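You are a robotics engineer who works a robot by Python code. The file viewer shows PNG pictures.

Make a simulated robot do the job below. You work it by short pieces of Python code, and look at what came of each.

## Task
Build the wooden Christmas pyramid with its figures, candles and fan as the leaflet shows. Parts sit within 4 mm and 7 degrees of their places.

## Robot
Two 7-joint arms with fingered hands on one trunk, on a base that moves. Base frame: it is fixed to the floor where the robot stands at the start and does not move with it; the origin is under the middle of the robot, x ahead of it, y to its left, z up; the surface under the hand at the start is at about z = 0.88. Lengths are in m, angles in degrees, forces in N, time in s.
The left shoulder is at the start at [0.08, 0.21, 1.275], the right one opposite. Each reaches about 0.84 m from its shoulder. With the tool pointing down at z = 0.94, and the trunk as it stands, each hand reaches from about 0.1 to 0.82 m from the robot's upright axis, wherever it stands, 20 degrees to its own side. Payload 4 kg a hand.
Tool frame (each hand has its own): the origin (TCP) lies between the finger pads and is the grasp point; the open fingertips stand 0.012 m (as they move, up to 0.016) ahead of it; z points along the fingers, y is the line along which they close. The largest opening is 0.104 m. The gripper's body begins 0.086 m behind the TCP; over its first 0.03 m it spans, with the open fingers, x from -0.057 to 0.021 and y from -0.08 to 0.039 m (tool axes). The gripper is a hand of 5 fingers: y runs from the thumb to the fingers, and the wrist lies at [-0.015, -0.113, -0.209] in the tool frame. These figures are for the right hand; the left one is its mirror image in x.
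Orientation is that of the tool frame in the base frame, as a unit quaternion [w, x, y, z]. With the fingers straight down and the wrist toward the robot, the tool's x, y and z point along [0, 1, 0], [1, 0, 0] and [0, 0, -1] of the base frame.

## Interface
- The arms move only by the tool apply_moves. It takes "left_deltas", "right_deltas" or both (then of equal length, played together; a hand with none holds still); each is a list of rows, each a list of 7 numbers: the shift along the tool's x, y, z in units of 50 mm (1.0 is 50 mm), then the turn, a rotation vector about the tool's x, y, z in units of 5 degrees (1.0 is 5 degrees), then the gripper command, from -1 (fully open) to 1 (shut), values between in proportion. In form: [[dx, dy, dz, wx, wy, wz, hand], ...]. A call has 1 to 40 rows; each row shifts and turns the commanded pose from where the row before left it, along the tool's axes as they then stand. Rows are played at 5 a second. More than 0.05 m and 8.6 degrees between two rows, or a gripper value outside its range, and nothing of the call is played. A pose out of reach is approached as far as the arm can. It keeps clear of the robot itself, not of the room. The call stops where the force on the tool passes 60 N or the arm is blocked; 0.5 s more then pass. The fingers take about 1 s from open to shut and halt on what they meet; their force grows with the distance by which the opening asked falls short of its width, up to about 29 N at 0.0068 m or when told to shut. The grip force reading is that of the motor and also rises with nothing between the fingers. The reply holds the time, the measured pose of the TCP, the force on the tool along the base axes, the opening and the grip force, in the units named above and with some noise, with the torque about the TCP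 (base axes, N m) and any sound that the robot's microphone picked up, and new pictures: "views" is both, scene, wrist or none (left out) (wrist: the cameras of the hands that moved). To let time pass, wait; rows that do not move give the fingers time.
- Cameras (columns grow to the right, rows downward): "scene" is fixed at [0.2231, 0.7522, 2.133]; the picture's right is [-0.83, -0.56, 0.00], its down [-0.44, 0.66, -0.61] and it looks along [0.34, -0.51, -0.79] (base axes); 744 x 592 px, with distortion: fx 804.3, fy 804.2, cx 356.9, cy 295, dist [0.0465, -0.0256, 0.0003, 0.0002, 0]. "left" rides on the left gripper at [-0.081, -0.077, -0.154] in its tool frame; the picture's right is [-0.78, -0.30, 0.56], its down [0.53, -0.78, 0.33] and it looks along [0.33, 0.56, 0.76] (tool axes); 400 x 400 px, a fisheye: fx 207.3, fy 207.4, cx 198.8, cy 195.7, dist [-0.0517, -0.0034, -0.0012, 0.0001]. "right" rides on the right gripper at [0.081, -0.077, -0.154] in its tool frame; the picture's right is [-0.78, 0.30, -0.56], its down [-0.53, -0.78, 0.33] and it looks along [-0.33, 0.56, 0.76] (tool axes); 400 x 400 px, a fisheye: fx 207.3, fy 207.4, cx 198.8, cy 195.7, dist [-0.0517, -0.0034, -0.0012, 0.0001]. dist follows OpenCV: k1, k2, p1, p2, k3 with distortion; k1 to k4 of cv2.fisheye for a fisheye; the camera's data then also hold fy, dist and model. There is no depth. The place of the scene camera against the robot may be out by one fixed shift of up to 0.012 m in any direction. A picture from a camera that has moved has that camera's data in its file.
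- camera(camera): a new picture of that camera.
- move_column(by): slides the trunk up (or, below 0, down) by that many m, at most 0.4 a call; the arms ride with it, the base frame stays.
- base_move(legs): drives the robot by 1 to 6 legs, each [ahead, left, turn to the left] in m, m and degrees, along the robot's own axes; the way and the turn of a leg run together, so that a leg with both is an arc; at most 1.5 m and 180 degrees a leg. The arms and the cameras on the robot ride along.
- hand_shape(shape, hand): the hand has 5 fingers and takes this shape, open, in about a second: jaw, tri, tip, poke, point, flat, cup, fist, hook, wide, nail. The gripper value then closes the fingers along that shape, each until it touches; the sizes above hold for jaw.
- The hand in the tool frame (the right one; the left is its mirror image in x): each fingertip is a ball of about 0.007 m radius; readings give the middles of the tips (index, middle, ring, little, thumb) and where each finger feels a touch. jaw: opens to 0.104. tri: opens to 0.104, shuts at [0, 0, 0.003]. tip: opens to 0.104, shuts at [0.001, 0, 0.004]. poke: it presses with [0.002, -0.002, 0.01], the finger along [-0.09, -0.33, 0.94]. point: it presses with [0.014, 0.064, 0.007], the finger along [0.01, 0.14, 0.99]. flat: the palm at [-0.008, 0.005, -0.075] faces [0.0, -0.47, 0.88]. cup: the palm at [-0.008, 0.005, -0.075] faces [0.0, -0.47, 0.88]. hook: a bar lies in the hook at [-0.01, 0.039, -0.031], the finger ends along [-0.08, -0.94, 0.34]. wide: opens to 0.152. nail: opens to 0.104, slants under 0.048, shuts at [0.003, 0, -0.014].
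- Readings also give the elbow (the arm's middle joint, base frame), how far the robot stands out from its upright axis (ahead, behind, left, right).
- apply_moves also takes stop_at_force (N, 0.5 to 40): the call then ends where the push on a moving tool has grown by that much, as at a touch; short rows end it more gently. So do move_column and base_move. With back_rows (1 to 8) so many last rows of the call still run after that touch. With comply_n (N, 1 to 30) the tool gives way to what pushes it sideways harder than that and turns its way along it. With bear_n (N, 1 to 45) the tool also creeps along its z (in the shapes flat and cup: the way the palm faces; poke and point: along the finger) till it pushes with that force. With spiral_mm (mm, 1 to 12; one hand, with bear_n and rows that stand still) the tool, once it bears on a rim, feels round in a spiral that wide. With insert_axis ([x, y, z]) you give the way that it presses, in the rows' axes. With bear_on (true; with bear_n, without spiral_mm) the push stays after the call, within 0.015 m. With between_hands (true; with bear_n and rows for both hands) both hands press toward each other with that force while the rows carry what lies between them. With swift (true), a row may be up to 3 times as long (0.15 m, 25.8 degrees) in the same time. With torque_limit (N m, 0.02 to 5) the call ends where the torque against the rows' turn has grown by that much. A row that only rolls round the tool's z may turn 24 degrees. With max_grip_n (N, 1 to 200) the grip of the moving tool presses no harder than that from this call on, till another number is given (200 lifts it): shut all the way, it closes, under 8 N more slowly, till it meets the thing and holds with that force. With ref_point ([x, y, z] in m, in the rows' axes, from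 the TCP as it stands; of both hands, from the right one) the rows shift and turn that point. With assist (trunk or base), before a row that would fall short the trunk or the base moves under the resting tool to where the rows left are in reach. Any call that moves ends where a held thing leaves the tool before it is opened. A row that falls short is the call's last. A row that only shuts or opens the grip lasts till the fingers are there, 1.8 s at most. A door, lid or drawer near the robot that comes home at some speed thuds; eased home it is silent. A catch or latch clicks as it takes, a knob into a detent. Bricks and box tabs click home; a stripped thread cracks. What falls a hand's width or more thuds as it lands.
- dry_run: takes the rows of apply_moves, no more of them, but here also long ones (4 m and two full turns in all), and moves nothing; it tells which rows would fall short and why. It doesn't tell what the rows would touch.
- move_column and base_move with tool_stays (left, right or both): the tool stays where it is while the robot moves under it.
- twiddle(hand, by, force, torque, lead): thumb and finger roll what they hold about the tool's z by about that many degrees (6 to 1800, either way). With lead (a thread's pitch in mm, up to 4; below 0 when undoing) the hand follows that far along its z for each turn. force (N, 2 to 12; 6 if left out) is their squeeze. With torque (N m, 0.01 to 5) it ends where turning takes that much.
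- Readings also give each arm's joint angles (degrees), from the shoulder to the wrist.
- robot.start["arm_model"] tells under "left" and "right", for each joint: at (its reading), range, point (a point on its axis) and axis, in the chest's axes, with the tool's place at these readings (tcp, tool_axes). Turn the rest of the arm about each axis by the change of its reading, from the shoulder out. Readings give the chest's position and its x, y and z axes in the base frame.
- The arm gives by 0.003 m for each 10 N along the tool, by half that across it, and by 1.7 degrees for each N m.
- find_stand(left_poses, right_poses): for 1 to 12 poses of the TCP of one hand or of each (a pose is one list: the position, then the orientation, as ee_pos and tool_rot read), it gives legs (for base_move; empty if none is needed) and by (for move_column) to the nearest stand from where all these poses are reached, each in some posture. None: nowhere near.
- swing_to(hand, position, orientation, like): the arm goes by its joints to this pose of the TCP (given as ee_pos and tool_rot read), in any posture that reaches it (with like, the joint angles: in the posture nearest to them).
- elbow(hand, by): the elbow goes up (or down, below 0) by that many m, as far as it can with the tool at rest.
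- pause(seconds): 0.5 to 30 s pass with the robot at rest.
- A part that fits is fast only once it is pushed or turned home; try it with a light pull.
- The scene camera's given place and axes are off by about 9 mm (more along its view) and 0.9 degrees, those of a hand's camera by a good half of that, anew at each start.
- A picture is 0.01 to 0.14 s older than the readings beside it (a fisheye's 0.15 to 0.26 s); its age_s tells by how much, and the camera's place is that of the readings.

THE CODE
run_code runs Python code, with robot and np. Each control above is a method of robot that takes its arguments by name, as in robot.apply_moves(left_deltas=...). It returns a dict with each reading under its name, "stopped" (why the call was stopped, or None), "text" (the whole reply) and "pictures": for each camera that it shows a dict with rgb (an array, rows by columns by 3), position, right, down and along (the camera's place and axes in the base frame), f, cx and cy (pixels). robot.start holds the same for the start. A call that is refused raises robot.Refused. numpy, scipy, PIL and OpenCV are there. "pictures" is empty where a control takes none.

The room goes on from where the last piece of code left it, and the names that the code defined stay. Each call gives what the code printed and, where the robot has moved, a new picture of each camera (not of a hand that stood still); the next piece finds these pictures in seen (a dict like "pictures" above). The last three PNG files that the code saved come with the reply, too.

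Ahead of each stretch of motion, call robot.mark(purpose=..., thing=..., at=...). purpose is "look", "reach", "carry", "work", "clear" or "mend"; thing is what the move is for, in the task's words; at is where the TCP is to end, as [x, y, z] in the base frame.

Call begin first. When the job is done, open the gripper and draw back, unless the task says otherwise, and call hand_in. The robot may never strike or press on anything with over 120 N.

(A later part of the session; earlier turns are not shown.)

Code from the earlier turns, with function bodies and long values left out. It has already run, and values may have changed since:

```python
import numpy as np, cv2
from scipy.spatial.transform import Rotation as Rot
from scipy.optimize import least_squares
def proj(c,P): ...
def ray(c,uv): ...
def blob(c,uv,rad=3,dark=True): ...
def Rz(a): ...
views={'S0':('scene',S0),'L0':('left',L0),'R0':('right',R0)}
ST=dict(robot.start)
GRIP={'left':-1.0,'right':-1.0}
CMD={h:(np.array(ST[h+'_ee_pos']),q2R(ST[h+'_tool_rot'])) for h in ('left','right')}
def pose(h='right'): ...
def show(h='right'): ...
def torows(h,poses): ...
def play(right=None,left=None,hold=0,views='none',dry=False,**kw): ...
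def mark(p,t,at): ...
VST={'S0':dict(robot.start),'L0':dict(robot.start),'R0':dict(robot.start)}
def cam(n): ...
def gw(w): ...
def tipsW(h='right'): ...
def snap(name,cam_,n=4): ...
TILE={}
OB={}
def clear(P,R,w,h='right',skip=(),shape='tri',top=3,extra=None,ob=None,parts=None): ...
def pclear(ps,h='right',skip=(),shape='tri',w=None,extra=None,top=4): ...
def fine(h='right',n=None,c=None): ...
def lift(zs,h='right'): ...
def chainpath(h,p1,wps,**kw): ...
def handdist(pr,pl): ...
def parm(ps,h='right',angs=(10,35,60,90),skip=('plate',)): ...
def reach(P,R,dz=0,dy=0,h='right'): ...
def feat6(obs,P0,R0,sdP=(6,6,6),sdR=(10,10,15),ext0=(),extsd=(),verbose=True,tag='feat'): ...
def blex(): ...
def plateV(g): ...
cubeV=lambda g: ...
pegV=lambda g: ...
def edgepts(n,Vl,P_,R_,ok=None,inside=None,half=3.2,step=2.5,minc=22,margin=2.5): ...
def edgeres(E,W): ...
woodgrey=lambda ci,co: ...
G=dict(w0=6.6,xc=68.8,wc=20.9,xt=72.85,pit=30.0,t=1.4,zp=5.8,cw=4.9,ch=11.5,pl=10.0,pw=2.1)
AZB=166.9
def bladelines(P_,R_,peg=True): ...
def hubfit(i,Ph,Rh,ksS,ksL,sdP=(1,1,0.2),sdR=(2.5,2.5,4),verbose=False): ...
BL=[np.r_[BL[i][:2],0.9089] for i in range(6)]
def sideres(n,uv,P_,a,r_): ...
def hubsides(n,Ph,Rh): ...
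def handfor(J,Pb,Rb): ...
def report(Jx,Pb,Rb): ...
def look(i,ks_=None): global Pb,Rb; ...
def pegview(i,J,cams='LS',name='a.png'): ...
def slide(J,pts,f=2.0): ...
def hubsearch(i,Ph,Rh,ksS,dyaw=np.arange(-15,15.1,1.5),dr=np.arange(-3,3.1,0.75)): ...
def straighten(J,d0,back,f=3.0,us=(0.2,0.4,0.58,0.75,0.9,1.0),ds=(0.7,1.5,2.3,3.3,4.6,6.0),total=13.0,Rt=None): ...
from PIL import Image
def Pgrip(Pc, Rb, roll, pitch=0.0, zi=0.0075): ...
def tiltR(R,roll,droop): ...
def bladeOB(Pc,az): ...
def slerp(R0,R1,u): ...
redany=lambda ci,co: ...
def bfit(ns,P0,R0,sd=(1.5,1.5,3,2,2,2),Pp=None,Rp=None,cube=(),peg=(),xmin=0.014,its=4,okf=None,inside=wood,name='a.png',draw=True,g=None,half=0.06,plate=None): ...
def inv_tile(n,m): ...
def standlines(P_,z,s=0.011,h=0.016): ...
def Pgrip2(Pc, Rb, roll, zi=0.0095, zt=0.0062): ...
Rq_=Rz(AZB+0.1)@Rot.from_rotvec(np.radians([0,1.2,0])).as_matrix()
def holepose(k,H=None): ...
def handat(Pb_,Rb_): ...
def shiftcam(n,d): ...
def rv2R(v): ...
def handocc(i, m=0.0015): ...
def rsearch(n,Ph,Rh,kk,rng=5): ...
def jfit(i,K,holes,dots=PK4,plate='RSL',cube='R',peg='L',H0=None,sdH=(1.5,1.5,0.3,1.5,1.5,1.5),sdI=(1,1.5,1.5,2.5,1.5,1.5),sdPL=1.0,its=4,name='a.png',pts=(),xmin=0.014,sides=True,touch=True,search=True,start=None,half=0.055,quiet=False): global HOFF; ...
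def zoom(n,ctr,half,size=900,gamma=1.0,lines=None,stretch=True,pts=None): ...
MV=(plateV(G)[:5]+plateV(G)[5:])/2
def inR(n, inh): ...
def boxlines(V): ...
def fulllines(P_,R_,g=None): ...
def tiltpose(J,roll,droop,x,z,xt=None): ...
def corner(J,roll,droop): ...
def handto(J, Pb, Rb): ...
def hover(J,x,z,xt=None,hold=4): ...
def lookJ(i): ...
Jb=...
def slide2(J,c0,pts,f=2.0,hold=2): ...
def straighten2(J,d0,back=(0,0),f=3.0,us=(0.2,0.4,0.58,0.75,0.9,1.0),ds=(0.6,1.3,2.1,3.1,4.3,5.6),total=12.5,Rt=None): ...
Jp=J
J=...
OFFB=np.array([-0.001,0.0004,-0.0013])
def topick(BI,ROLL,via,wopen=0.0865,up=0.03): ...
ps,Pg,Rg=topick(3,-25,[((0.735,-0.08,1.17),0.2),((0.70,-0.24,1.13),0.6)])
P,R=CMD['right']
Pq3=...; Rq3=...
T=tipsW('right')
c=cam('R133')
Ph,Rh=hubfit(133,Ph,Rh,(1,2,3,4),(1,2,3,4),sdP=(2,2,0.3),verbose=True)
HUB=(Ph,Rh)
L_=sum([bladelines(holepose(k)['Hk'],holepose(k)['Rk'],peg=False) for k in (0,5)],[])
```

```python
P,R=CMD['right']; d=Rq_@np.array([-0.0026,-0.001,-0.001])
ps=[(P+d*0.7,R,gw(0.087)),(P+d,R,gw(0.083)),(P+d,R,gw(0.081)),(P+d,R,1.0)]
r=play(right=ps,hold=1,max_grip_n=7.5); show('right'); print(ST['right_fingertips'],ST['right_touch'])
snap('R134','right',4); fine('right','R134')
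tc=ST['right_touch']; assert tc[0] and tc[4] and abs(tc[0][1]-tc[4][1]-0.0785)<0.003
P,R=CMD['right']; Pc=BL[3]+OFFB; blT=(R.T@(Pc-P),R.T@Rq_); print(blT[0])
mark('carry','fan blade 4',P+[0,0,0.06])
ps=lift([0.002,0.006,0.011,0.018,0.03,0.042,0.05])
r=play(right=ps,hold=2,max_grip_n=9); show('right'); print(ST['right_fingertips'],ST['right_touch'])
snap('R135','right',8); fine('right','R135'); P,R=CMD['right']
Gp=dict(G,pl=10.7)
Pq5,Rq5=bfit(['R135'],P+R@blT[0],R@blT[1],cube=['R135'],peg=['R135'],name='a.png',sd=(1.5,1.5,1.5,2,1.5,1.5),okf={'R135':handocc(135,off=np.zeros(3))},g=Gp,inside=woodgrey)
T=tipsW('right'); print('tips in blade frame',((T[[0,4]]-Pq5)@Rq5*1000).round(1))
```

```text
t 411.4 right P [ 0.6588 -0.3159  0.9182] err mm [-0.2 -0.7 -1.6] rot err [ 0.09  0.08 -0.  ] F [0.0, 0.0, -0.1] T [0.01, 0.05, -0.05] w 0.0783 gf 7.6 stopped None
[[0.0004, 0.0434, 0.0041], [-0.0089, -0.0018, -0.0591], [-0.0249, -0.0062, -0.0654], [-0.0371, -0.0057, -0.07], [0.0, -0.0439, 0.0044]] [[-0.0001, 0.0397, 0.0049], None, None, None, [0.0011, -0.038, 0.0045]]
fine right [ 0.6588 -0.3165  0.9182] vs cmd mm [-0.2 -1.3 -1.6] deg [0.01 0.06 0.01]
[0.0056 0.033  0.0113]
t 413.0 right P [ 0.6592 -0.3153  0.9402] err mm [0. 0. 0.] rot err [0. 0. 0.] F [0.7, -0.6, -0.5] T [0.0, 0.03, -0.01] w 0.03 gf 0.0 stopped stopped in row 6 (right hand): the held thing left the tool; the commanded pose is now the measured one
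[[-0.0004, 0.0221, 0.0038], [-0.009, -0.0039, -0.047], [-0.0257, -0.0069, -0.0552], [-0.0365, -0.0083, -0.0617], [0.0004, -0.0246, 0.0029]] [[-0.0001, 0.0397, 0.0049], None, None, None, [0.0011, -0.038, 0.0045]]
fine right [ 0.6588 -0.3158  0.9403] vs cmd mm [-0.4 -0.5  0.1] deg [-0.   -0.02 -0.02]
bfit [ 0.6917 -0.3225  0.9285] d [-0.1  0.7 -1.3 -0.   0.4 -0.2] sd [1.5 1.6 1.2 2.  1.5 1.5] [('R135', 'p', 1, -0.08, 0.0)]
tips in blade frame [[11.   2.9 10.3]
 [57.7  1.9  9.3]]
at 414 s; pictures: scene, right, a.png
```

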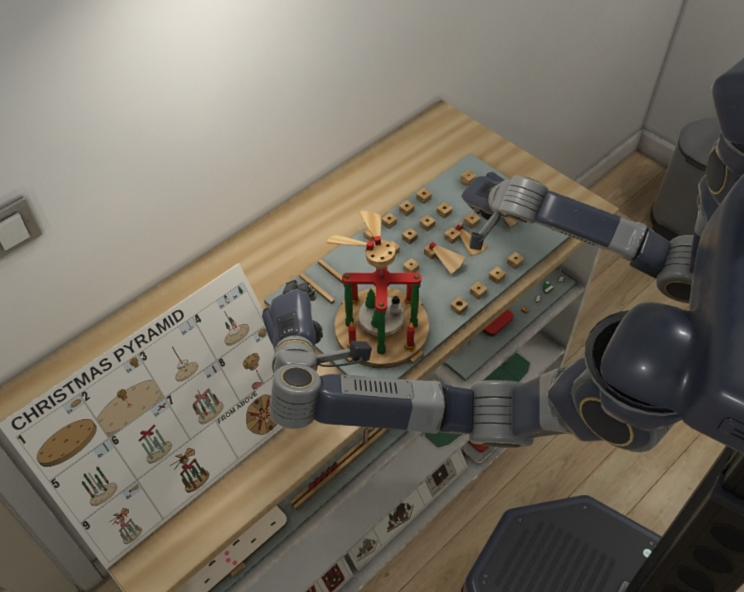

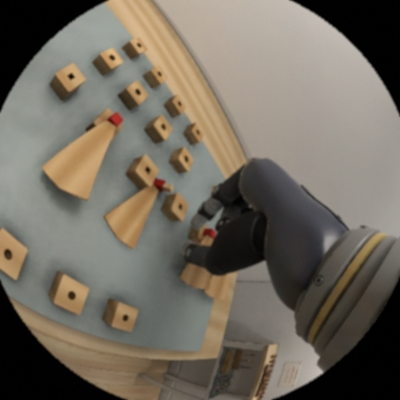

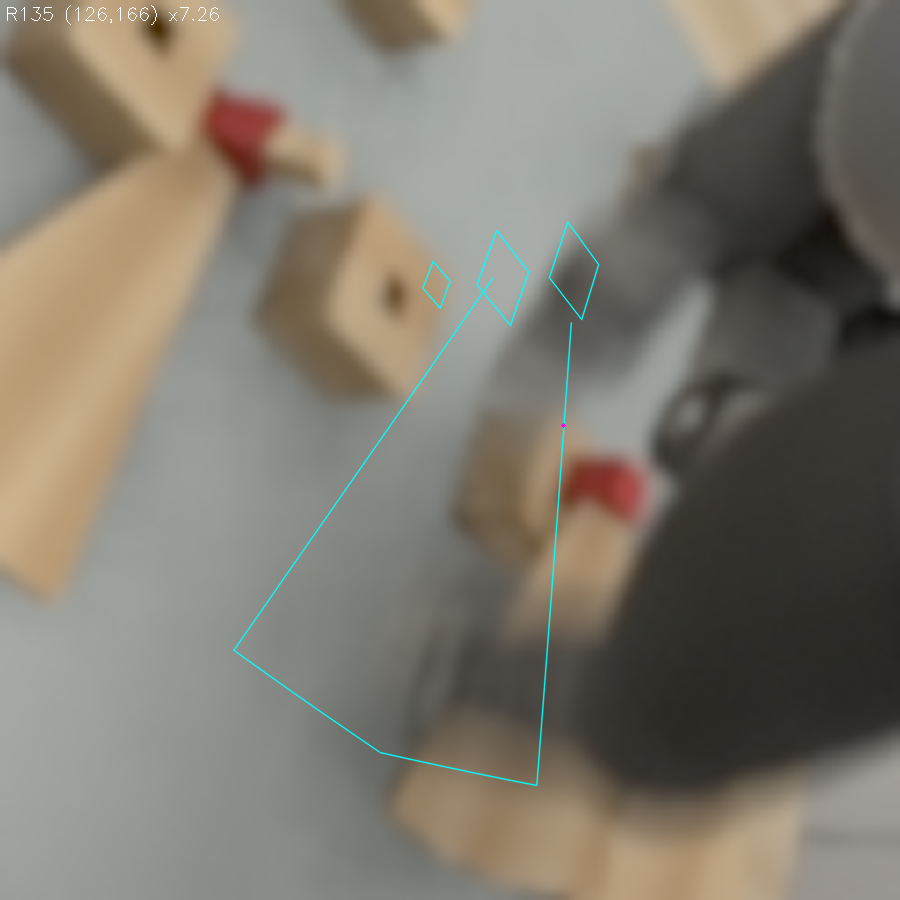

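```python
lookJ(136); print(ST['right_fingertips'])
ctr=np.array([0.675,-0.29,0.90])
Image.fromarray(np.hstack([zoom('R136',ctr,0.06,gamma=0.8),zoom('S136',ctr,0.07,gamma=0.8)])).save('a.png')
Image.fromarray(np.hstack([zoom('L136',ctr,0.07,gamma=0.8),zoom('R136',np.array([0.697,-0.29,0.905]),0.025,gamma=0.8)])).save('b.png')
```

```text
fine right [ 0.6588 -0.3158  0.9403] vs cmd mm [0. 0. 0.] deg [0. 0. 0.]
[[-0.0004, 0.0221, 0.0038], [-0.009, -0.0039, -0.047], [-0.0257, -0.0069, -0.0552], [-0.0365, -0.0083, -0.0617], [0.0004, -0.0246, 0.0029]]
at 414 s; pictures: a.png, b.png
```

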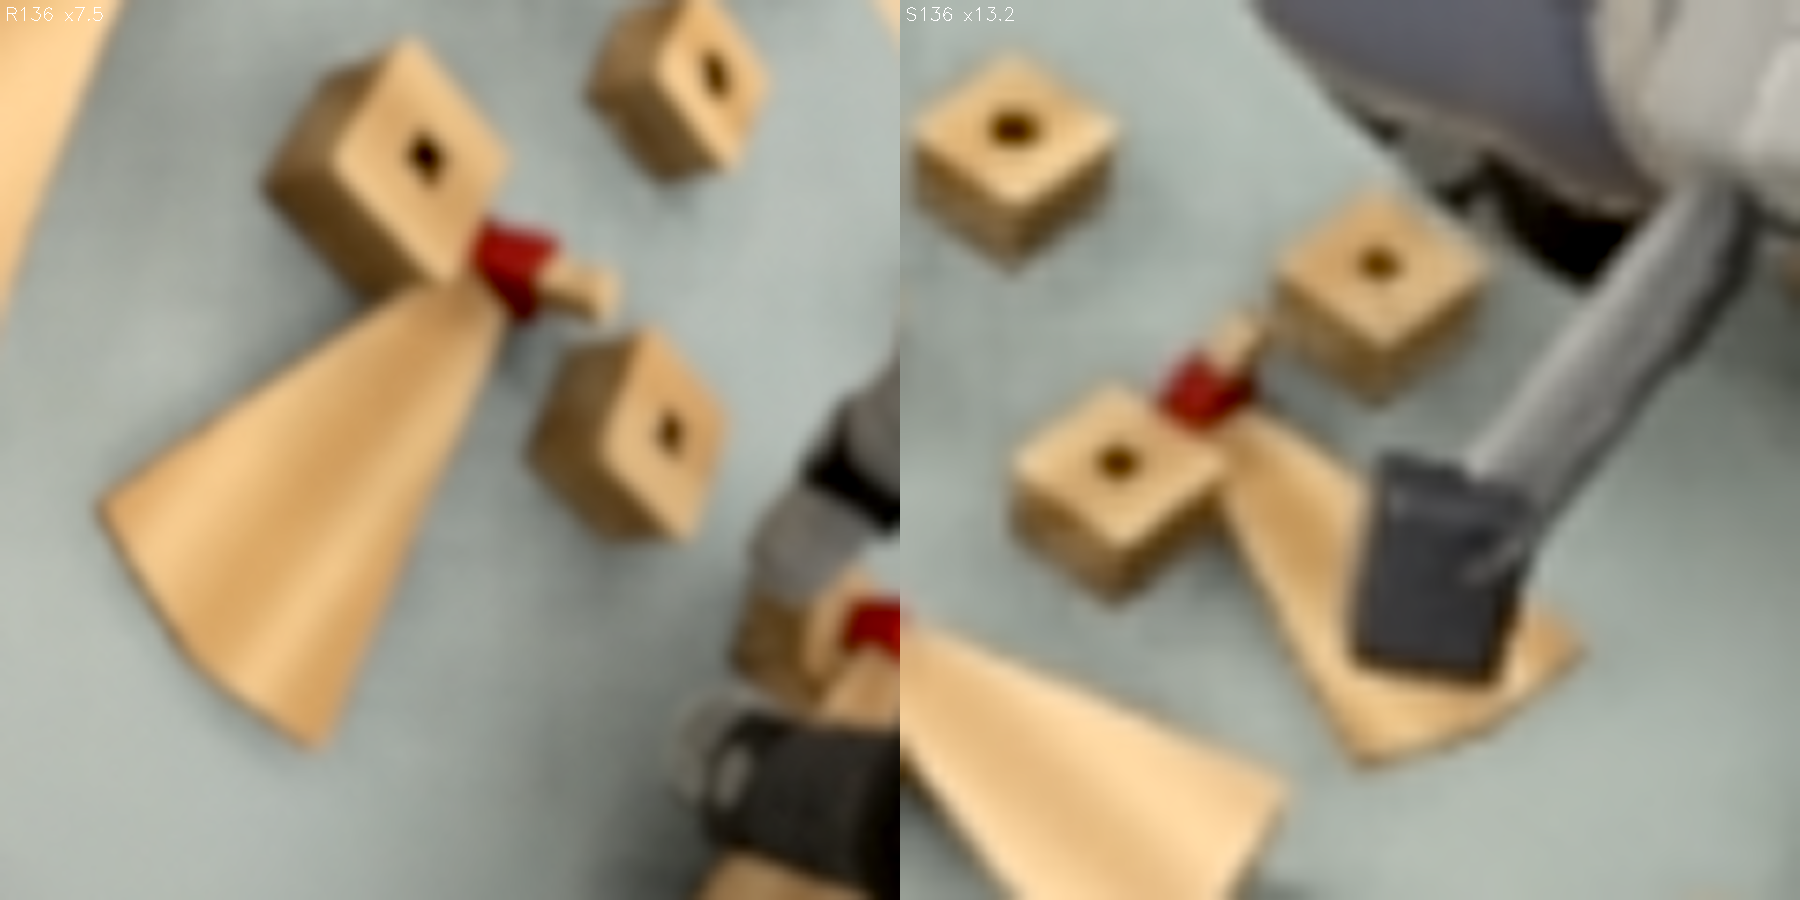

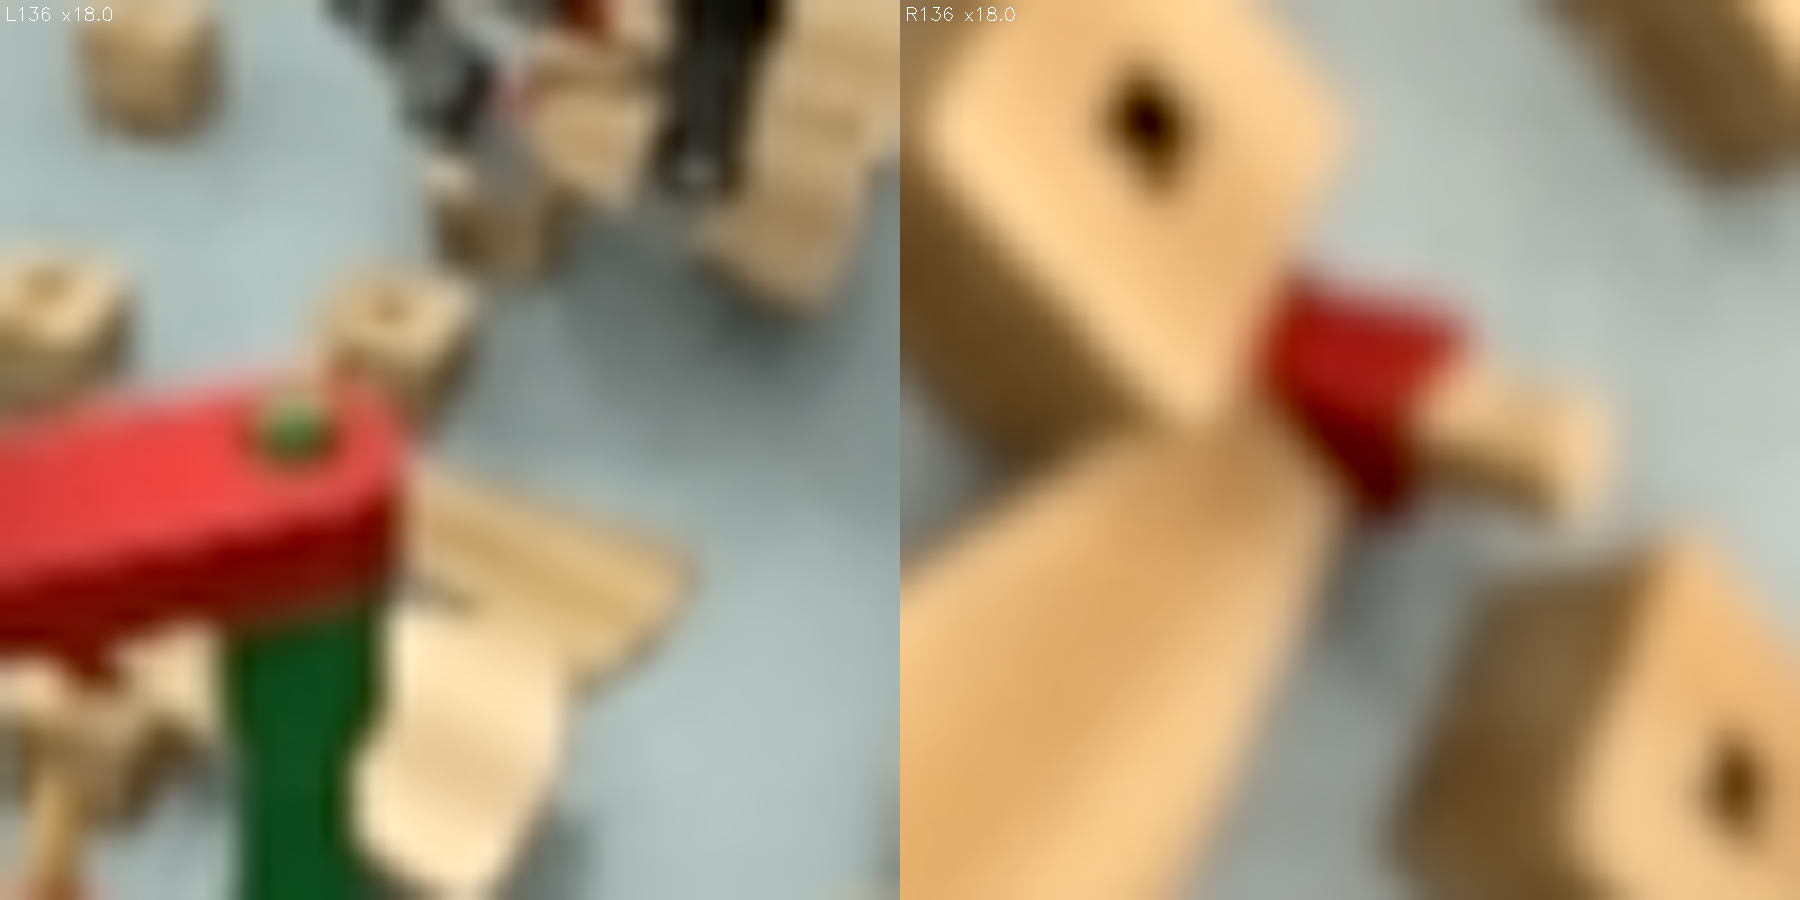

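```python
def rawcrop(n,box,k,gamma=0.7):
    a=views[n][1]['f32'][box[1]:box[3],box[0]:box[2]].astype(np.float32); a=cv2.resize(a,None,fx=k,fy=k,interpolation=cv2.INTER_CUBIC); a=(np.clip(a/np.percentile(a,99.5),0,1)**gamma*255).astype(np.uint8).copy()
    for x in range(0,a.shape[1],10*k): a[:,x]=(0,200,200)
    for y in range(0,a.shape[0],10*k): a[y,:]=(0,200,200)
    cv2.putText(a,n,(5,20),0,0.7,(255,255,255),2); return a
Image.fromarray(np.hstack([rawcrop(n,(155,180,225,300),9) for n in ('R127','R128','R134')])).save('a.png')
for n in ('R127','R128','R129','R133','R134'): print(n,VST[n]['right_fingertips'][0],VST[n]['right_fingertips'][4],VST[n].get('right_touch'),VST[n]['right_force'],VST[n]['right_ft_torque'])
```

```text
R127 [-0.0003, 0.0453, 0.0053] [0.0005, -0.0454, 0.0046] [[0.0002, 0.0396, 0.0028], None, None, None, [0.0014, -0.039, 0.0029]] [1.3, -0.7, -0.2] [-0.01, -0.03, 0.02]
R128 [0.0, 0.0428, 0.0039] [0.0002, -0.0466, 0.0037] [[0.0003, 0.0382, 0.0039], None, None, None, [0.0009, -0.0402, 0.0027]] [0.2, -0.3, -0.4] [-0.01, 0.02, -0.02]
R129 [0.0, 0.0428, 0.0039] [-0.0003, -0.0446, 0.0037] [[-0.0002, 0.0392, 0.0036], None, None, None, [0.0009, -0.0402, 0.0018]] [-0.2, 0.4, 0.4] [-0.01, -0.01, 0.02]
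R133 [0.0006, 0.052, 0.0046] [-0.0002, -0.0522, 0.0031] [[-0.0003, 0.0401, 0.0047], None, None, None, [0.0016, -0.04, 0.0023]] [-0.5, 0.5, -0.7] [-0.01, 0.01, -0.02]
R134 [0.0004, 0.0434, 0.0041] [0.0, -0.0439, 0.0044] [[-0.0001, 0.0397, 0.0049], None, None, None, [0.0011, -0.038, 0.0045]] [0.0, 0.0, -0.1] [0.01, 0.05, -0.05]
at 414 s; pictures: a.png
```

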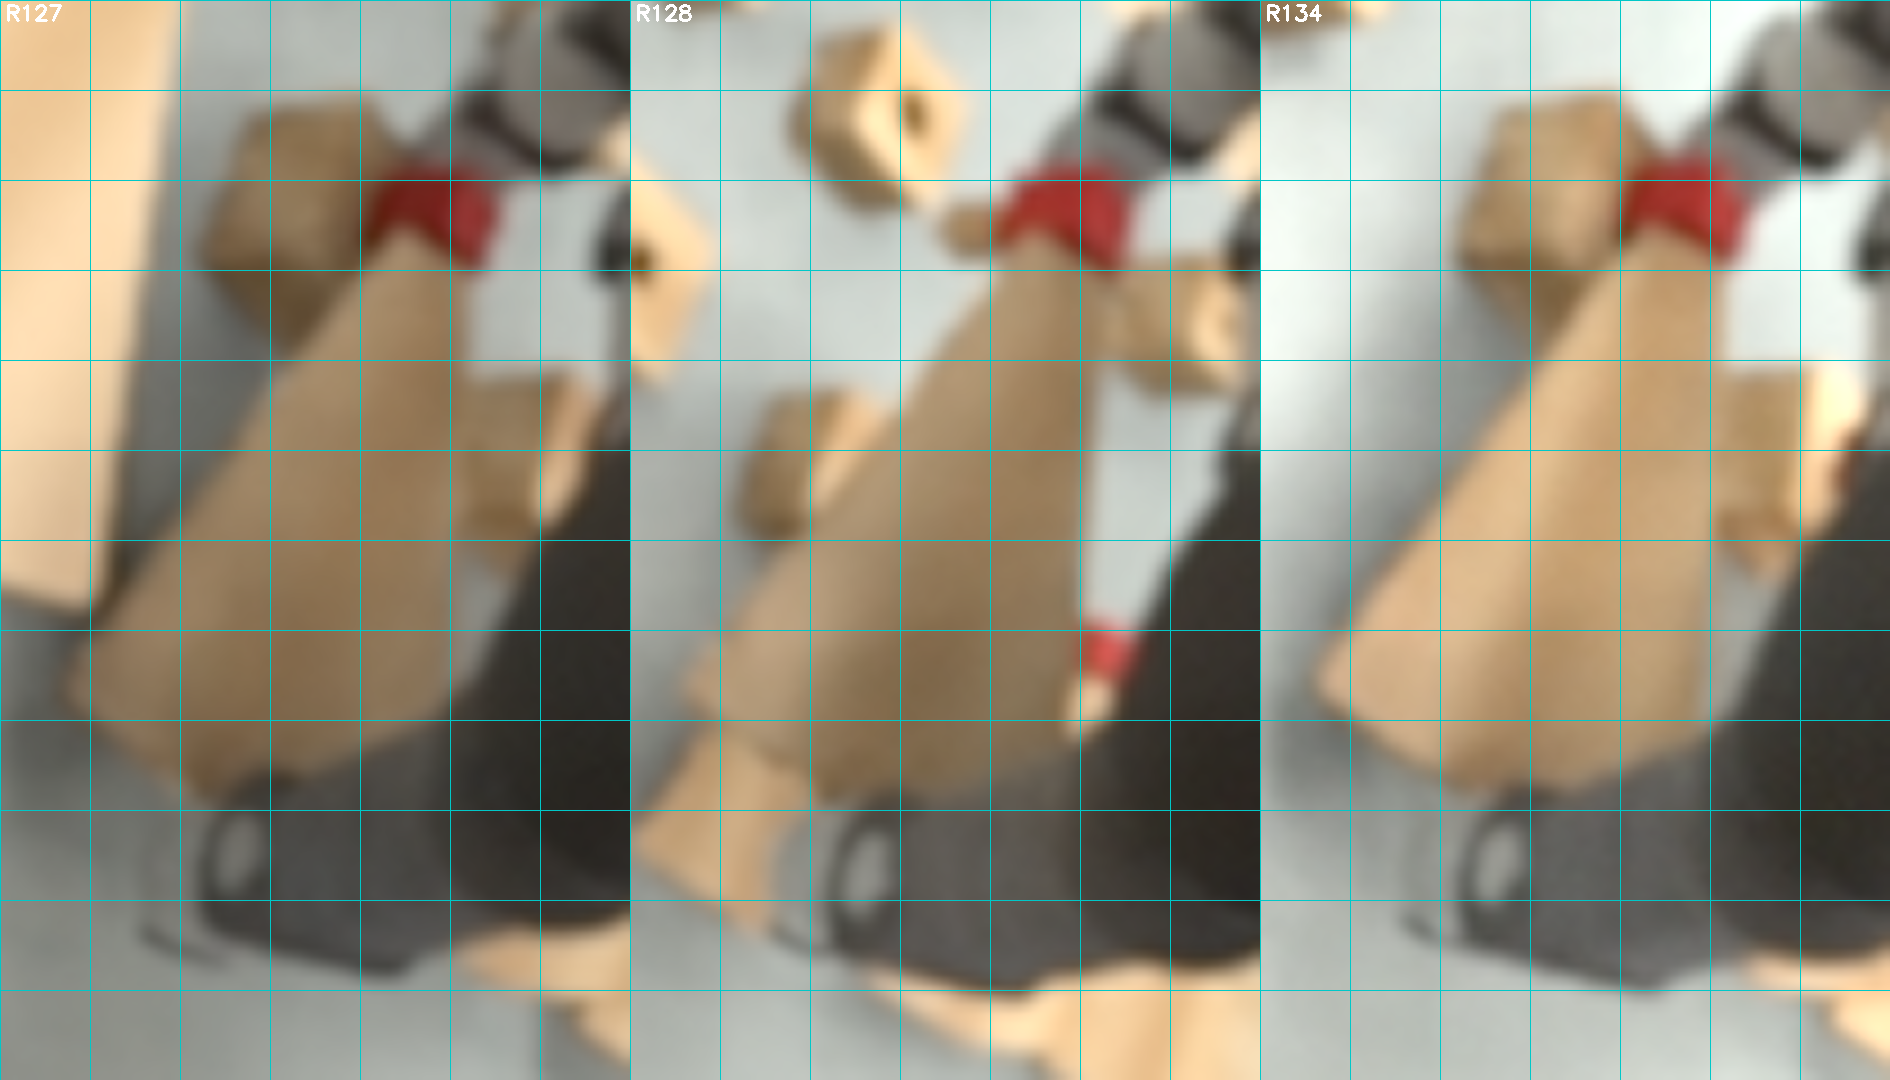

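```python
G=dict(G,pl=10.8); PL=0.0108
R0=Rz(165)@rv2R([0,5.6,0])@rv2R([150,0,0]); P0=np.array([0.699,-0.292,0.8997])-R0@[0,0,0.006]
c=cam('R136'); zoom('R136',ctr,0.06); tz=TILE['R136']
obs=[('R136','pt',tz(97,510),MV[3],0.5),('R136','pt',tz(322,752),MV[1],0.5),('R136','pt',tz(605,296),np.array([0,0,-0.0108]),0.5)]
zoom('S136',ctr,0.07); tz=TILE['S136']
obs+=[('S136','pt',tz(1365-900,770),MV[3],1.5),('S136','pt',tz(1592-900,645),MV[1],1.5),('S136','pt',tz(1252-900,325),np.array([0,0,-0.0108]),1.5)]
Pm,Rm,_=feat6(obs,P0,R0,sdP=(15,15,2),sdR=(8,8,20))
Pm,Rm=bfit(['R136'],Pm,Rm,cube=['R136'],peg=['R136'],sd=(2,2,2,4,3,3),inside=woodgrey,half=0.055)
V=np.vstack([plateV(G),cubeV(G),pegV(G)])@Rm.T+Pm; print('lowest',np.sort(V[:,2])[:6].round(4),'X',Rm[:,0].round(3),'Z',Rm[:,2].round(3),'peg tip',Pm-Rm[:,2]*PL)
print(OB['table'],OB['plate'])
cS=cam('S136'); im=np.clip(cS['f32'],0,255).astype(np.uint8)
# top view of the mat from the scene picture
xs=np.linspace(0.92,0.48,880); ys=np.linspace(0.1,-0.6,1400); YY,XX=np.meshgrid(ys,xs)
def topview(n,z):
    c=cam(n); uv=proj(c,np.c_[XX.ravel(),YY.ravel(),np.full(XX.size,z)]).astype(np.float32); return cv2.remap(np.clip(c['f32'],0,255).astype(np.uint8),uv[:,0].reshape(XX.shape),uv[:,1].reshape(XX.shape),cv2.INTER_CUBIC)
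a=topview('S129',0.908).copy()
for x in np.arange(0.5,0.91,0.05): j=int((0.92-x)*2000); cv2.line(a,(0,j),(1400,j),(255,255,0),1); cv2.putText(a,'%.2f'%x,(2,j-2),0,0.5,(255,255,0),1)
for y in np.arange(-0.55,0.1,0.05): j=int((0.1-y)*2000); cv2.line(a,(j,0),(j,880),(255,255,0),1); cv2.putText(a,'%.2f'%y,(j+2,14),0,0.5,(255,255,0),1)
Image.fromarray(a).save('b.png')
```

```text
feat [ 0.7023 -0.2929  0.9048] shift [ 4.56  1.83 -0.1 ] yaw 157.5 tilt [14.66 23.47] ext [] sd [0.66 1.48 1.26 3.06 1.47 0.94] res [ 0.4  0.5  0.   0.3  0.2  0.2 -0.6 -2.2 -1.2 -2.2 -0.3 -2.3]
bfit [ 0.7019 -0.2952  0.9025] d [-0.4 -2.3 -2.3 -9.1  2.8  4.4] sd [0.5 0.6 0.8 1.6 0.7 1.1] [('R136', 'p', 41, -0.01, 0.14), ('R136', 'c', 10, 0.07, 0.71), ('R136', 'g', 4, -0.44, 0.44)]
lowest [0.8899 0.89   0.8935 0.8955 0.8958 0.8959] X [-0.908  0.419 -0.009] Z [ 0.258  0.542 -0.799] peg tip [ 0.6991 -0.301   0.9111]
[(0.75, -0.15, 0.8, 0.889, 0.6)] [(np.float64(0.7015533768399573), np.float64(0.005911415670309566), 0.887, 0.9067, 0.09)]
at 414 s; pictures: a.png, b.png
```

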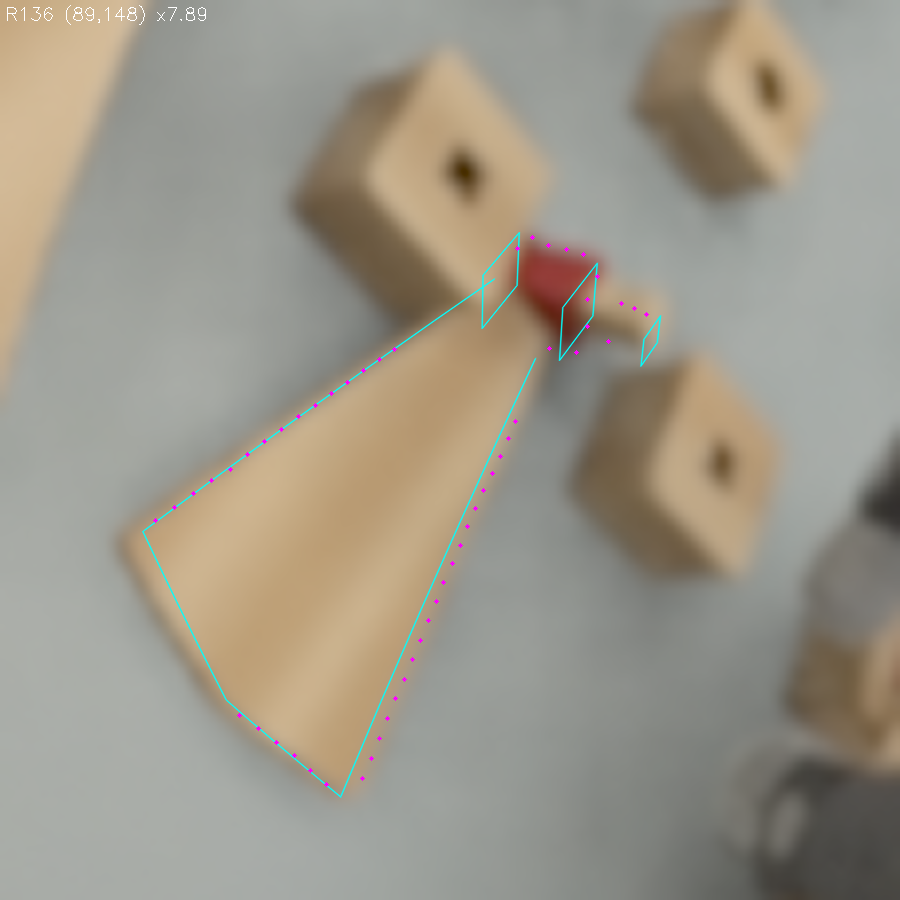

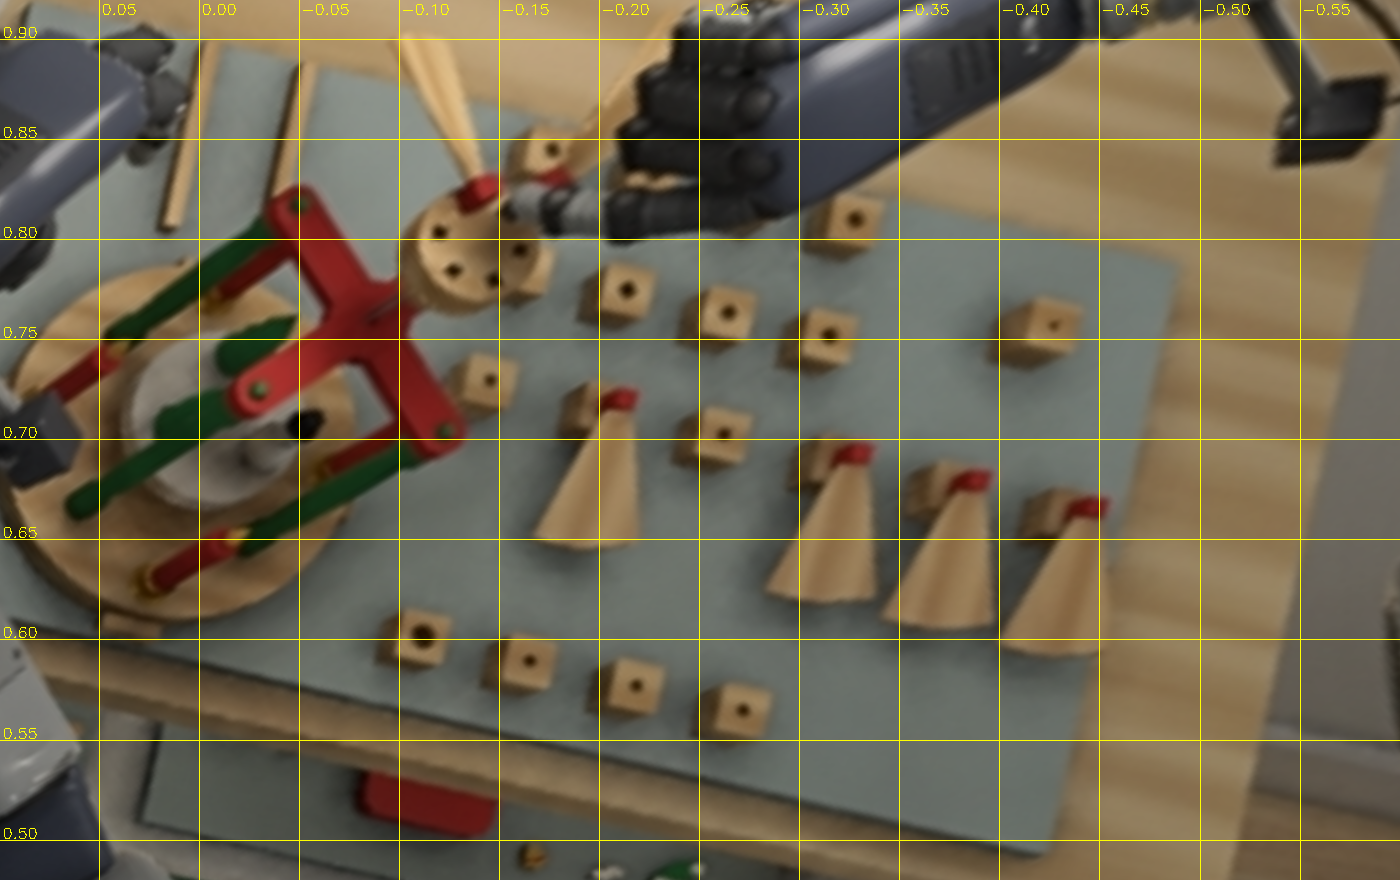

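```python
from scipy.spatial import ConvexHull
VB=np.vstack([plateV(G),cubeV(G),pegV(G)])
xs_=np.linspace(5,73.15,300); w_=np.where(xs_<69.1,6.6+(xs_-5)*(21.4-6.6)/64.1,21.4*(73.15-xs_)/4.05); vp=np.trapezoid(4*w_,xs_); xp=np.trapezoid(4*w_*xs_,xs_)/vp
COM=(vp*np.array([xp,0,6])+1200*np.array([0,0,6])+270*np.array([0,0,-5.4]))/(vp+1470)*1e-3; print(COM)
def upv(roll,pit): return np.array([-np.sin(np.radians(pit)),np.sin(np.radians(roll))*np.cos(np.radians(pit)),np.cos(np.radians(roll))*np.cos(np.radians(pit))])
land=[]
for roll in range(-220,70,5):
    best=min(((COM@upv(roll,p)-(VB@upv(roll,p)).min())*1e3,p) for p in np.arange(-25,25,0.25)); land.append((roll,round(best[0],2),best[1]))
print(land)
MATZ=0.892
def rest(x,y,az,roll,pit,mz=MATZ):
    R=Rz(az)@rv2R([0,pit,0])@rv2R([roll,0,0]); return np.array([x,y,mz-(VB@R.T)[:,2].min()]),R
```

```text
[0.0316 0.     0.0054]
[(-220, np.float64(6.94), np.float64(2.75)), (-215, np.float64(6.2), np.float64(4.25)), (-210, np.float64(5.56), np.float64(5.5)), (-205, np.float64(6.16), np.float64(4.0)), (-200, np.float64(6.81), np.float64(2.25)), (-195, np.float64(7.4), np.float64(0.5)), (-190, np.float64(8.13), np.float64(-1.25)), (-185, np.float64(8.73), np.float64(-2.75)), (-180, np.float64(9.34), np.float64(-4.25)), (-175, np.float64(10.3), np.float64(-5.25)), (-170, np.float64(11.12), np.float64(-6.0)), (-165, np.float64(11.89), np.float64(-6.75)), (-160, np.float64(12.57), np.float64(-7.5)), (-155, np.float64(13.2), np.float64(-8.25)), (-150, np.float64(13.62), np.float64(-8.75)), (-145, np.float64(14.01), np.float64(-9.25)), (-140, np.float64(14.26), np.float64(-9.75)), (-135, np.float64(14.49), np.float64(-10.25)), (-130, np.float64(14.51), np.float64(-10.5)), (-125, np.float64(14.47), np.float64(-10.75)), (-120, np.float64(14.32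), np.float64(-10.75)), (-115, np.float64(14.11), np.float64(-11.0)), (-110, np.float64(13.85), np.float64(-11.25)), (-105, np.float64(13.44), np.float64(-11.25)), (-100, np.float64(12.98), np.float64(-11.25)), (-95, np.float64(12.35), np.float64(-11.0)), (-90, np.float64(11.71), np.float64(-10.75)), (-85, np.float64(11.46), np.float64(-9.75)), (-80, np.float64(11.21), np.float64(-8.5)), (-75, np.float64(10.86), np.float64(-7.25)), (-70, np.float64(10.98), np.float64(-5.25)), (-65, np.float64(10.89), np.float64(-3.0)), (-60, np.float64(10.78), np.float64(-0.75)), (-55, np.float64(10.59), np.float64(1.5)), (-50, np.float64(10.4), np.float64(3.75)), (-45, np.float64(10.11), np.float64(6.0)), (-40, np.float64(9.7), np.float64(8.25)), (-35, np.float64(9.17), np.float64(10.5)), (-30, np.float64(9.04), np.float64(11.75)), (-25, np.float64(9.75), np.float64(11.5)), (-20, np.float64(10.75), np.float64(10.25)), (-15, np.float64(11.69), np.float64(8.75)), (-10, np.float64(12.51), np.float64(7.5)), (-5, np.float64(13.23), np.float64(6.0)), (0, np.float64(13.88), np.float64(4.5)), (5, np.float64(14.69), np.float64(3.25)), (10, np.float64(15.37), np.float64(2.0)), (15, np.float64(15.92), np.float64(1.0)), (20, np.float64(16.32), np.float64(-0.25)), (25, np.float64(16.64), np.float64(-1.5)), (30, np.float64(16.87), np.float64(-2.5)), (35, np.float64(16.91), np.float64(-3.75)), (40, np.float64(16.83), np.float64(-4.75)), (45, np.float64(16.66), np.float64(-5.75)), (50, np.float64(16.32), np.float64(-6.75)), (55, np.float64(15.84), np.float64(-7.75)), (60, np.float64(15.33), np.float64(-8.5)), (65, np.float64(14.68), np.float64(-9.5))]
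at 414 s; pictures: none, as the robot has not moved
```

```python
def restfit(n,x0,state,its=4,pts=(),name='a.png',sdz=1.0,mz=MATZ,okf=None,inside=woodgrey):
    x=np.r_[x0[:3],0,0,0].astype(float); po=lambda x:rest(x[0]*1e-3,x[1]*1e-3,x[2],state[0]+x[4],state[1]+x[5],mz+x[3]*1e-3); c=cam(n); okf=okf or (lambda q,w,c:True)
    if len(pts): x=least_squares(lambda x:np.r_[np.concatenate([(proj(c,po(x)[0]+po(x)[1]@q)[0]-u)/0.5 for u,q in pts]),x[3]/sdz,x[4]/1.0,x[5]/0.5],x).x
    for it in range(its):
        P_,R_=po(x); E=[(plateV(G),edgepts(n,plateV(G),P_,R_,ok=lambda q,w,c:q[0]>0.02 and okf(q,w,c),inside=inside,half=3.5)),(cubeV(G),edgepts(n,cubeV(G),P_,R_,ok=okf,inside=redany,half=3.0,margin=1.8,step=1.8))]
        def res(x):
            p,r_=po(x); return np.r_[np.concatenate([edgeres(e,V@r_.T+p)/0.5 for V,e in E]+[(proj(c,p+r_@q)[0]-u)/0.3 for u,q in pts]),x[3]/sdz,x[4]/1.0,x[5]/0.5]
        s=least_squares(res,x,loss='soft_l1'); x=s.x
    P_,R_=po(x); print('rest',x.round(1),'sd',np.sqrt(np.diag(np.linalg.inv(s.jac.T@s.jac))).round(1),[(len(e),np.std(edgeres(e,V@R_.T+P_)).round(2)) for V,e in E if e],[(proj(c,P_+R_@q)[0]-u).round(1) for u,q in pts])
    L_=fulllines(P_,R_)+[plateV(G)[5:]@R_.T+P_]; Image.fromarray(np.hstack([zoom(n,P_+R_@[0.033,0,0.003],0.055,lines=L_,gamma=0.8),zoom(n,P_,0.02,lines=L_,gamma=0.8)])).save(name)
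    return P_,R_
zoom('R136',ctr,0.06); tz=TILE['R136']; pts_=[(tz(97,510),MV[3]),(tz(322,752),MV[1]),(tz(606,297),np.array([0,0,-PL]))]
Pm,Rm=restfit('R136',[702,-293,158],(150,5.5),pts=pts_); print(Pm,Pm-Rm[:,2]*PL)
```

```text
rest [ 702.4 -295.1  156.9   -2.4    0.2   -0.1] sd [0.5 0.6 0.3 0.8 0.8 0.4] [(33, np.float64(0.26)), (12, np.float64(0.62))] [array([0.5, 0.3]), array([-0.9, -0.2]), array([-0.4,  1.4])]
[ 0.7024 -0.2951  0.9028] [ 0.6995 -0.2997  0.9122]
at 414 s; pictures: a.png
```

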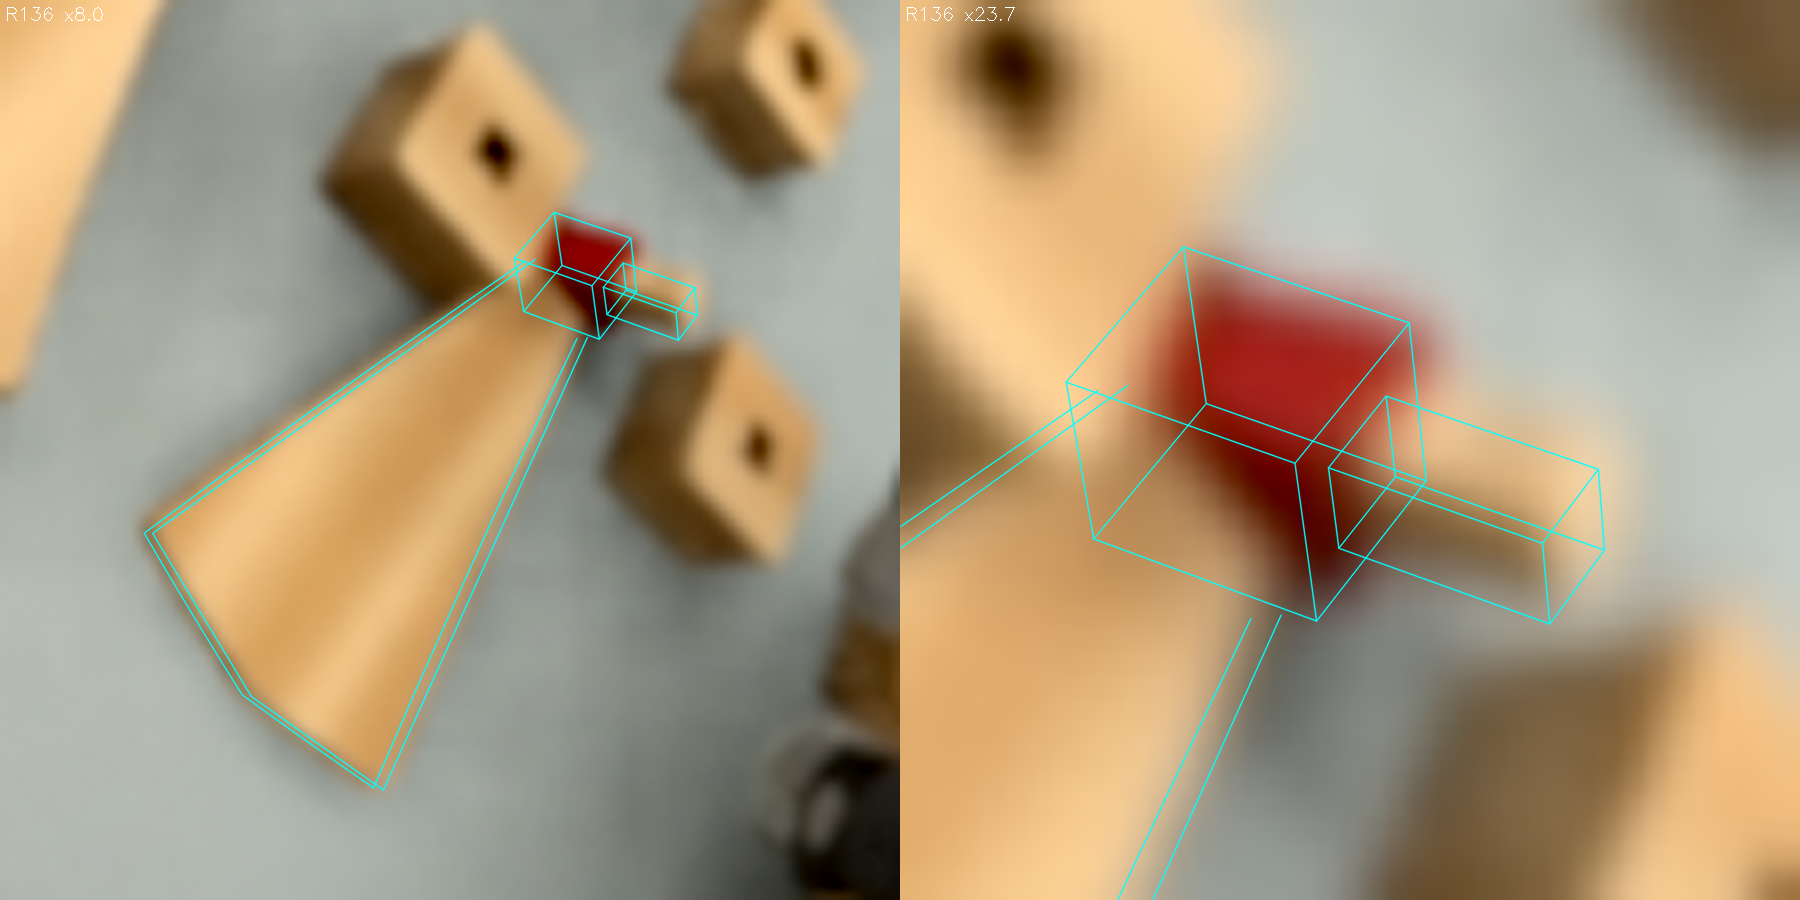

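```python
MATZ=0.8905; Pm=Pm+[0.0009,0.0002,0.0006]
c=cam('R125'); NEAR=[]
for u in ((11,251),(68,290),(118,313),(157,323)):
    u=blob(c,u,3.5); r_=ray(c,u); NEAR.append(c['position']+r_*(0.908-c['position'][2])/r_[2])
print(np.array(NEAR).round(4))
def standOB(p,top=0.9085): return [(p[0]+d[0],p[1]+d[1],0.88,top,0.0075) for d in [Rz(AZB)@[a,b,0] for a in (-0.0055,0.0055) for b in (-0.0055,0.0055)]]
OB['near']=sum([standOB(p) for p in NEAR],[]); OB['blade3']=standOB(BL[2]+OFFB); OB['blade4']=standOB(BL[3]+OFFB); OB['st_b1']=standOB(BL[0]+OFFB)
OB['far']=sum([standOB(np.array(p)) for p in ((0.777,-0.217),(0.766,-0.267),(0.755,-0.318),(0.813,-0.331),(0.826,-0.28))],[])
for i in (1,4,5): OB['blade%d'%(i+1)]=bladeOB(BL[i]+OFFB+[0,0,0.001],AZB)+standOB(BL[i]+OFFB)
OB['table']=[(0.75,-0.15,0.8,MATZ,0.6)]
def peggrip(Pb_,Rb_,dl,zb=-0.0073):
    Rl=np.array([[0,-1,0],[1,0,0],[0,0,1.]]); Rl=rv2R([dl,0,0])@Rl
    return Pb_+Rb_@(np.array([0,0,zb])-Rl@[0.0003,0,0.0035]),Rb_@Rl
for dl in (0,5,10,15,20):
    P_,R_=peggrip(Pm,Rm,-dl); print(dl,P_,'hand dir',(-R_[:,2]).round(2),'x',R_[:,0].round(2),[clear(P_,R_,w,shape='tip',top=4) for w in (0.02,)],int(reach(P_,R_)[0]))
```

```text
[[ 0.6084 -0.1147  0.908 ]
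 [ 0.5922 -0.1678  0.908 ]
 [ 0.5798 -0.2206  0.908 ]
 [ 0.5677 -0.2735  0.908 ]]
0 [ 0.7003 -0.2997  0.9126] hand dir [-0.27 -0.43  0.86] x [0.3  0.82 0.5 ] [[(9.8, 'blade4', 'thumb'), (10.0, 'blade3', 'thumb'), (10.0, 'table', 'thumb'), (12.0, 'blade5', 'little')]] 65
5 [ 0.7002 -0.2999  0.9124] hand dir [-0.3  -0.5   0.82] x [0.27 0.78 0.57] [[(7.3, 'blade5', 'little'), (9.4, 'blade4', 'thumb'), (9.9, 'table', 'thumb'), (10.0, 'blade3', 'thumb')]] 64
10 [ 0.7002 -0.3001  0.9122] hand dir [-0.32 -0.56  0.76] x [0.24 0.73 0.64] [[(2.3, 'blade5', 'little'), (7.7, 'blade4', 'ring'), (9.9, 'table', 'thumb'), (10.0, 'blade3', 'thumb')]] 63
15 [ 0.7001 -0.3003  0.912 ] hand dir [-0.34 -0.62  0.71] x [0.22 0.68 0.7 ] [[(-2.8, 'blade5', 'little'), (4.4, 'blade4', 'ring'), (9.8, 'table', 'thumb'), (10.0, 'blade3', 'thumb')]] 61
20 [ 0.7    -0.3005  0.9118] hand dir [-0.36 -0.68  0.64] x [0.19 0.62 0.76] [[(-7.4, 'blade5', 'little'), (1.6, 'blade4', 'ring'), (8.2, 'table', 'little'), (10.1, 'blade3', 'thumb')]] 59
at 414 s; pictures: none, as the robot has not moved
```

```python
DL=5; Pk,Rk_=peggrip(Pm,Rm,-DL); blT=(Rk_.T@(Pm-Pk),Rk_.T@Rm)
uS=Rz(AZB)[:,0]; uT=Rz(AZB+90)[:,0]; O2=BL[1]+OFFB; out=[]
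for roll in (-115,-110,-105,-100):
    for az in (157,167,177,187):
        for t in (80,95,110,125):
            for s_ in (25,35):
                q=O2+uS*s_*1e-3+uT*t*1e-3; p,r_=rest(q[0],q[1],az,roll,-11,MATZ+0.001); P_,R_=handat(p,r_)
                cl=clear(P_,R_,0.008,shape='tip',top=2); hb=clear(P_,R_,0.008,shape='tip',top=1,extra=blex(),skip=('table',),parts=['middlec','ring','little','index','thumb','palm','wrist','camera','bracket'])
                out.append((roll,cl[0][0],az,t,s_,cl,hb[0]))
for roll in (-115,-110,-105,-100):
    for o in sorted([o for o in out if o[0]==roll],key=lambda o:-min(o[1],o[6][0]))[:5]: print(o)
```

```text
(-115, -3.1, 187, 125, 35, [(-3.1, 'blade3', 'index'), (-1.4, 'table', 'index')], (13.7, 'blade4', 'held'))
(-115, -4.5, 157, 110, 25, [(-4.5, 'blade3', 'index'), (-1.7, 'c_right', 'camera')], (5.8, 'blade4', 'held'))
(-115, -4.5, 187, 110, 35, [(-4.5, 'blade3', 'index'), (-2.7, 'blade2', 'palm')], (11.8, 'blade4', 'held'))
(-115, -5.4, 167, 125, 35, [(-5.4, 'blade3', 'index'), (-3.3, 'near', 'camera')], (15.3, 'blade4', 'held'))
(-115, -7.7, 177, 125, 25, [(-7.7, 'blade3', 'index'), (-4.6, 'blade4', 'index')], (4.7, 'blade4', 'held'))
(-110, -2.9, 187, 125, 35, [(-2.9, 'table', 'index'), (-2.4, 'blade3', 'index')], (13.1, 'blade5', 'held'))
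(-110, -8.0, 157, 125, 35, [(-8.0, 'blade3', 'index'), (-7.7, 'blade4', 'index')], (15.6, 'near', 'held'))
(-110, -11.3, 187, 110, 35, [(-11.3, 'blade2', 'palm'), (-3.9, 'blade3', 'index')], (11.5, 'blade4', 'held'))
(-110, -11.6, 187, 125, 25, [(-11.6, 'blade3', 'index'), (-7.7, 'near', 'camera')], (4.0, 'blade4', 'held'))
(-110, -12.2, 167, 80, 35, [(-12.2, 'blade2', 'index'), (-11.4, 'blade3', 'index')], (9.8, 'near', 'held'))
(-105, -19.1, 157, 110, 35, [(-19.1, 'table', 'camera'), (-15.7, 'blade3', 'index')], (9.1, 'near', 'held'))
(-105, -19.1, 157, 125, 25, [(-19.1, 'table', 'camera'), (-12.6, 'blade4', 'index')], (6.0, 'blade4', 'held'))
(-105, -19.1, 157, 125, 35, [(-19.1, 'table', 'camera'), (-13.3, 'blade3', 'index')], (15.8, 'blade4', 'held'))
(-105, -19.1, 167, 80, 25, [(-19.1, 'table', 'camera'), (-18.2, 'p_nr', 'wrist')], (11.2, 'blade3', 'held'))
(-105, -19.1, 167, 80, 35, [(-19.1, 'table', 'camera'), (-15.4, 'blade2', 'palm')], (9.7, 'near', 'held'))
(-100, -35.9, 157, 80, 25, [(-35.9, 'table', 'camera'), (-32.1, 'p_nr', 'wrist')], (10.0, 'blade3', 'held'))
(-100, -35.9, 157, 95, 25, [(-35.9, 'table', 'camera'), (-27.8, 'c_right', 'wrist')], (8.3, 'blade4', 'held'))
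(-100, -35.9, 157, 95, 35, [(-35.9, 'table', 'camera'), (-26.0, 'p_nr', 'wrist')], (8.8, 'near', 'held'))
(-100, -35.9, 157, 110, 25, [(-35.9, 'table', 'camera'), (-25.1, 'c_right', 'wrist')], (5.4, 'blade4', 'held'))
(-100, -35.9, 157, 110, 35, [(-35.9, 'table', 'camera'), (-17.6, 'blade2', 'palm')], (9.4, 'near', 'held'))
at 414 s; pictures: none, as the robot has not moved
```

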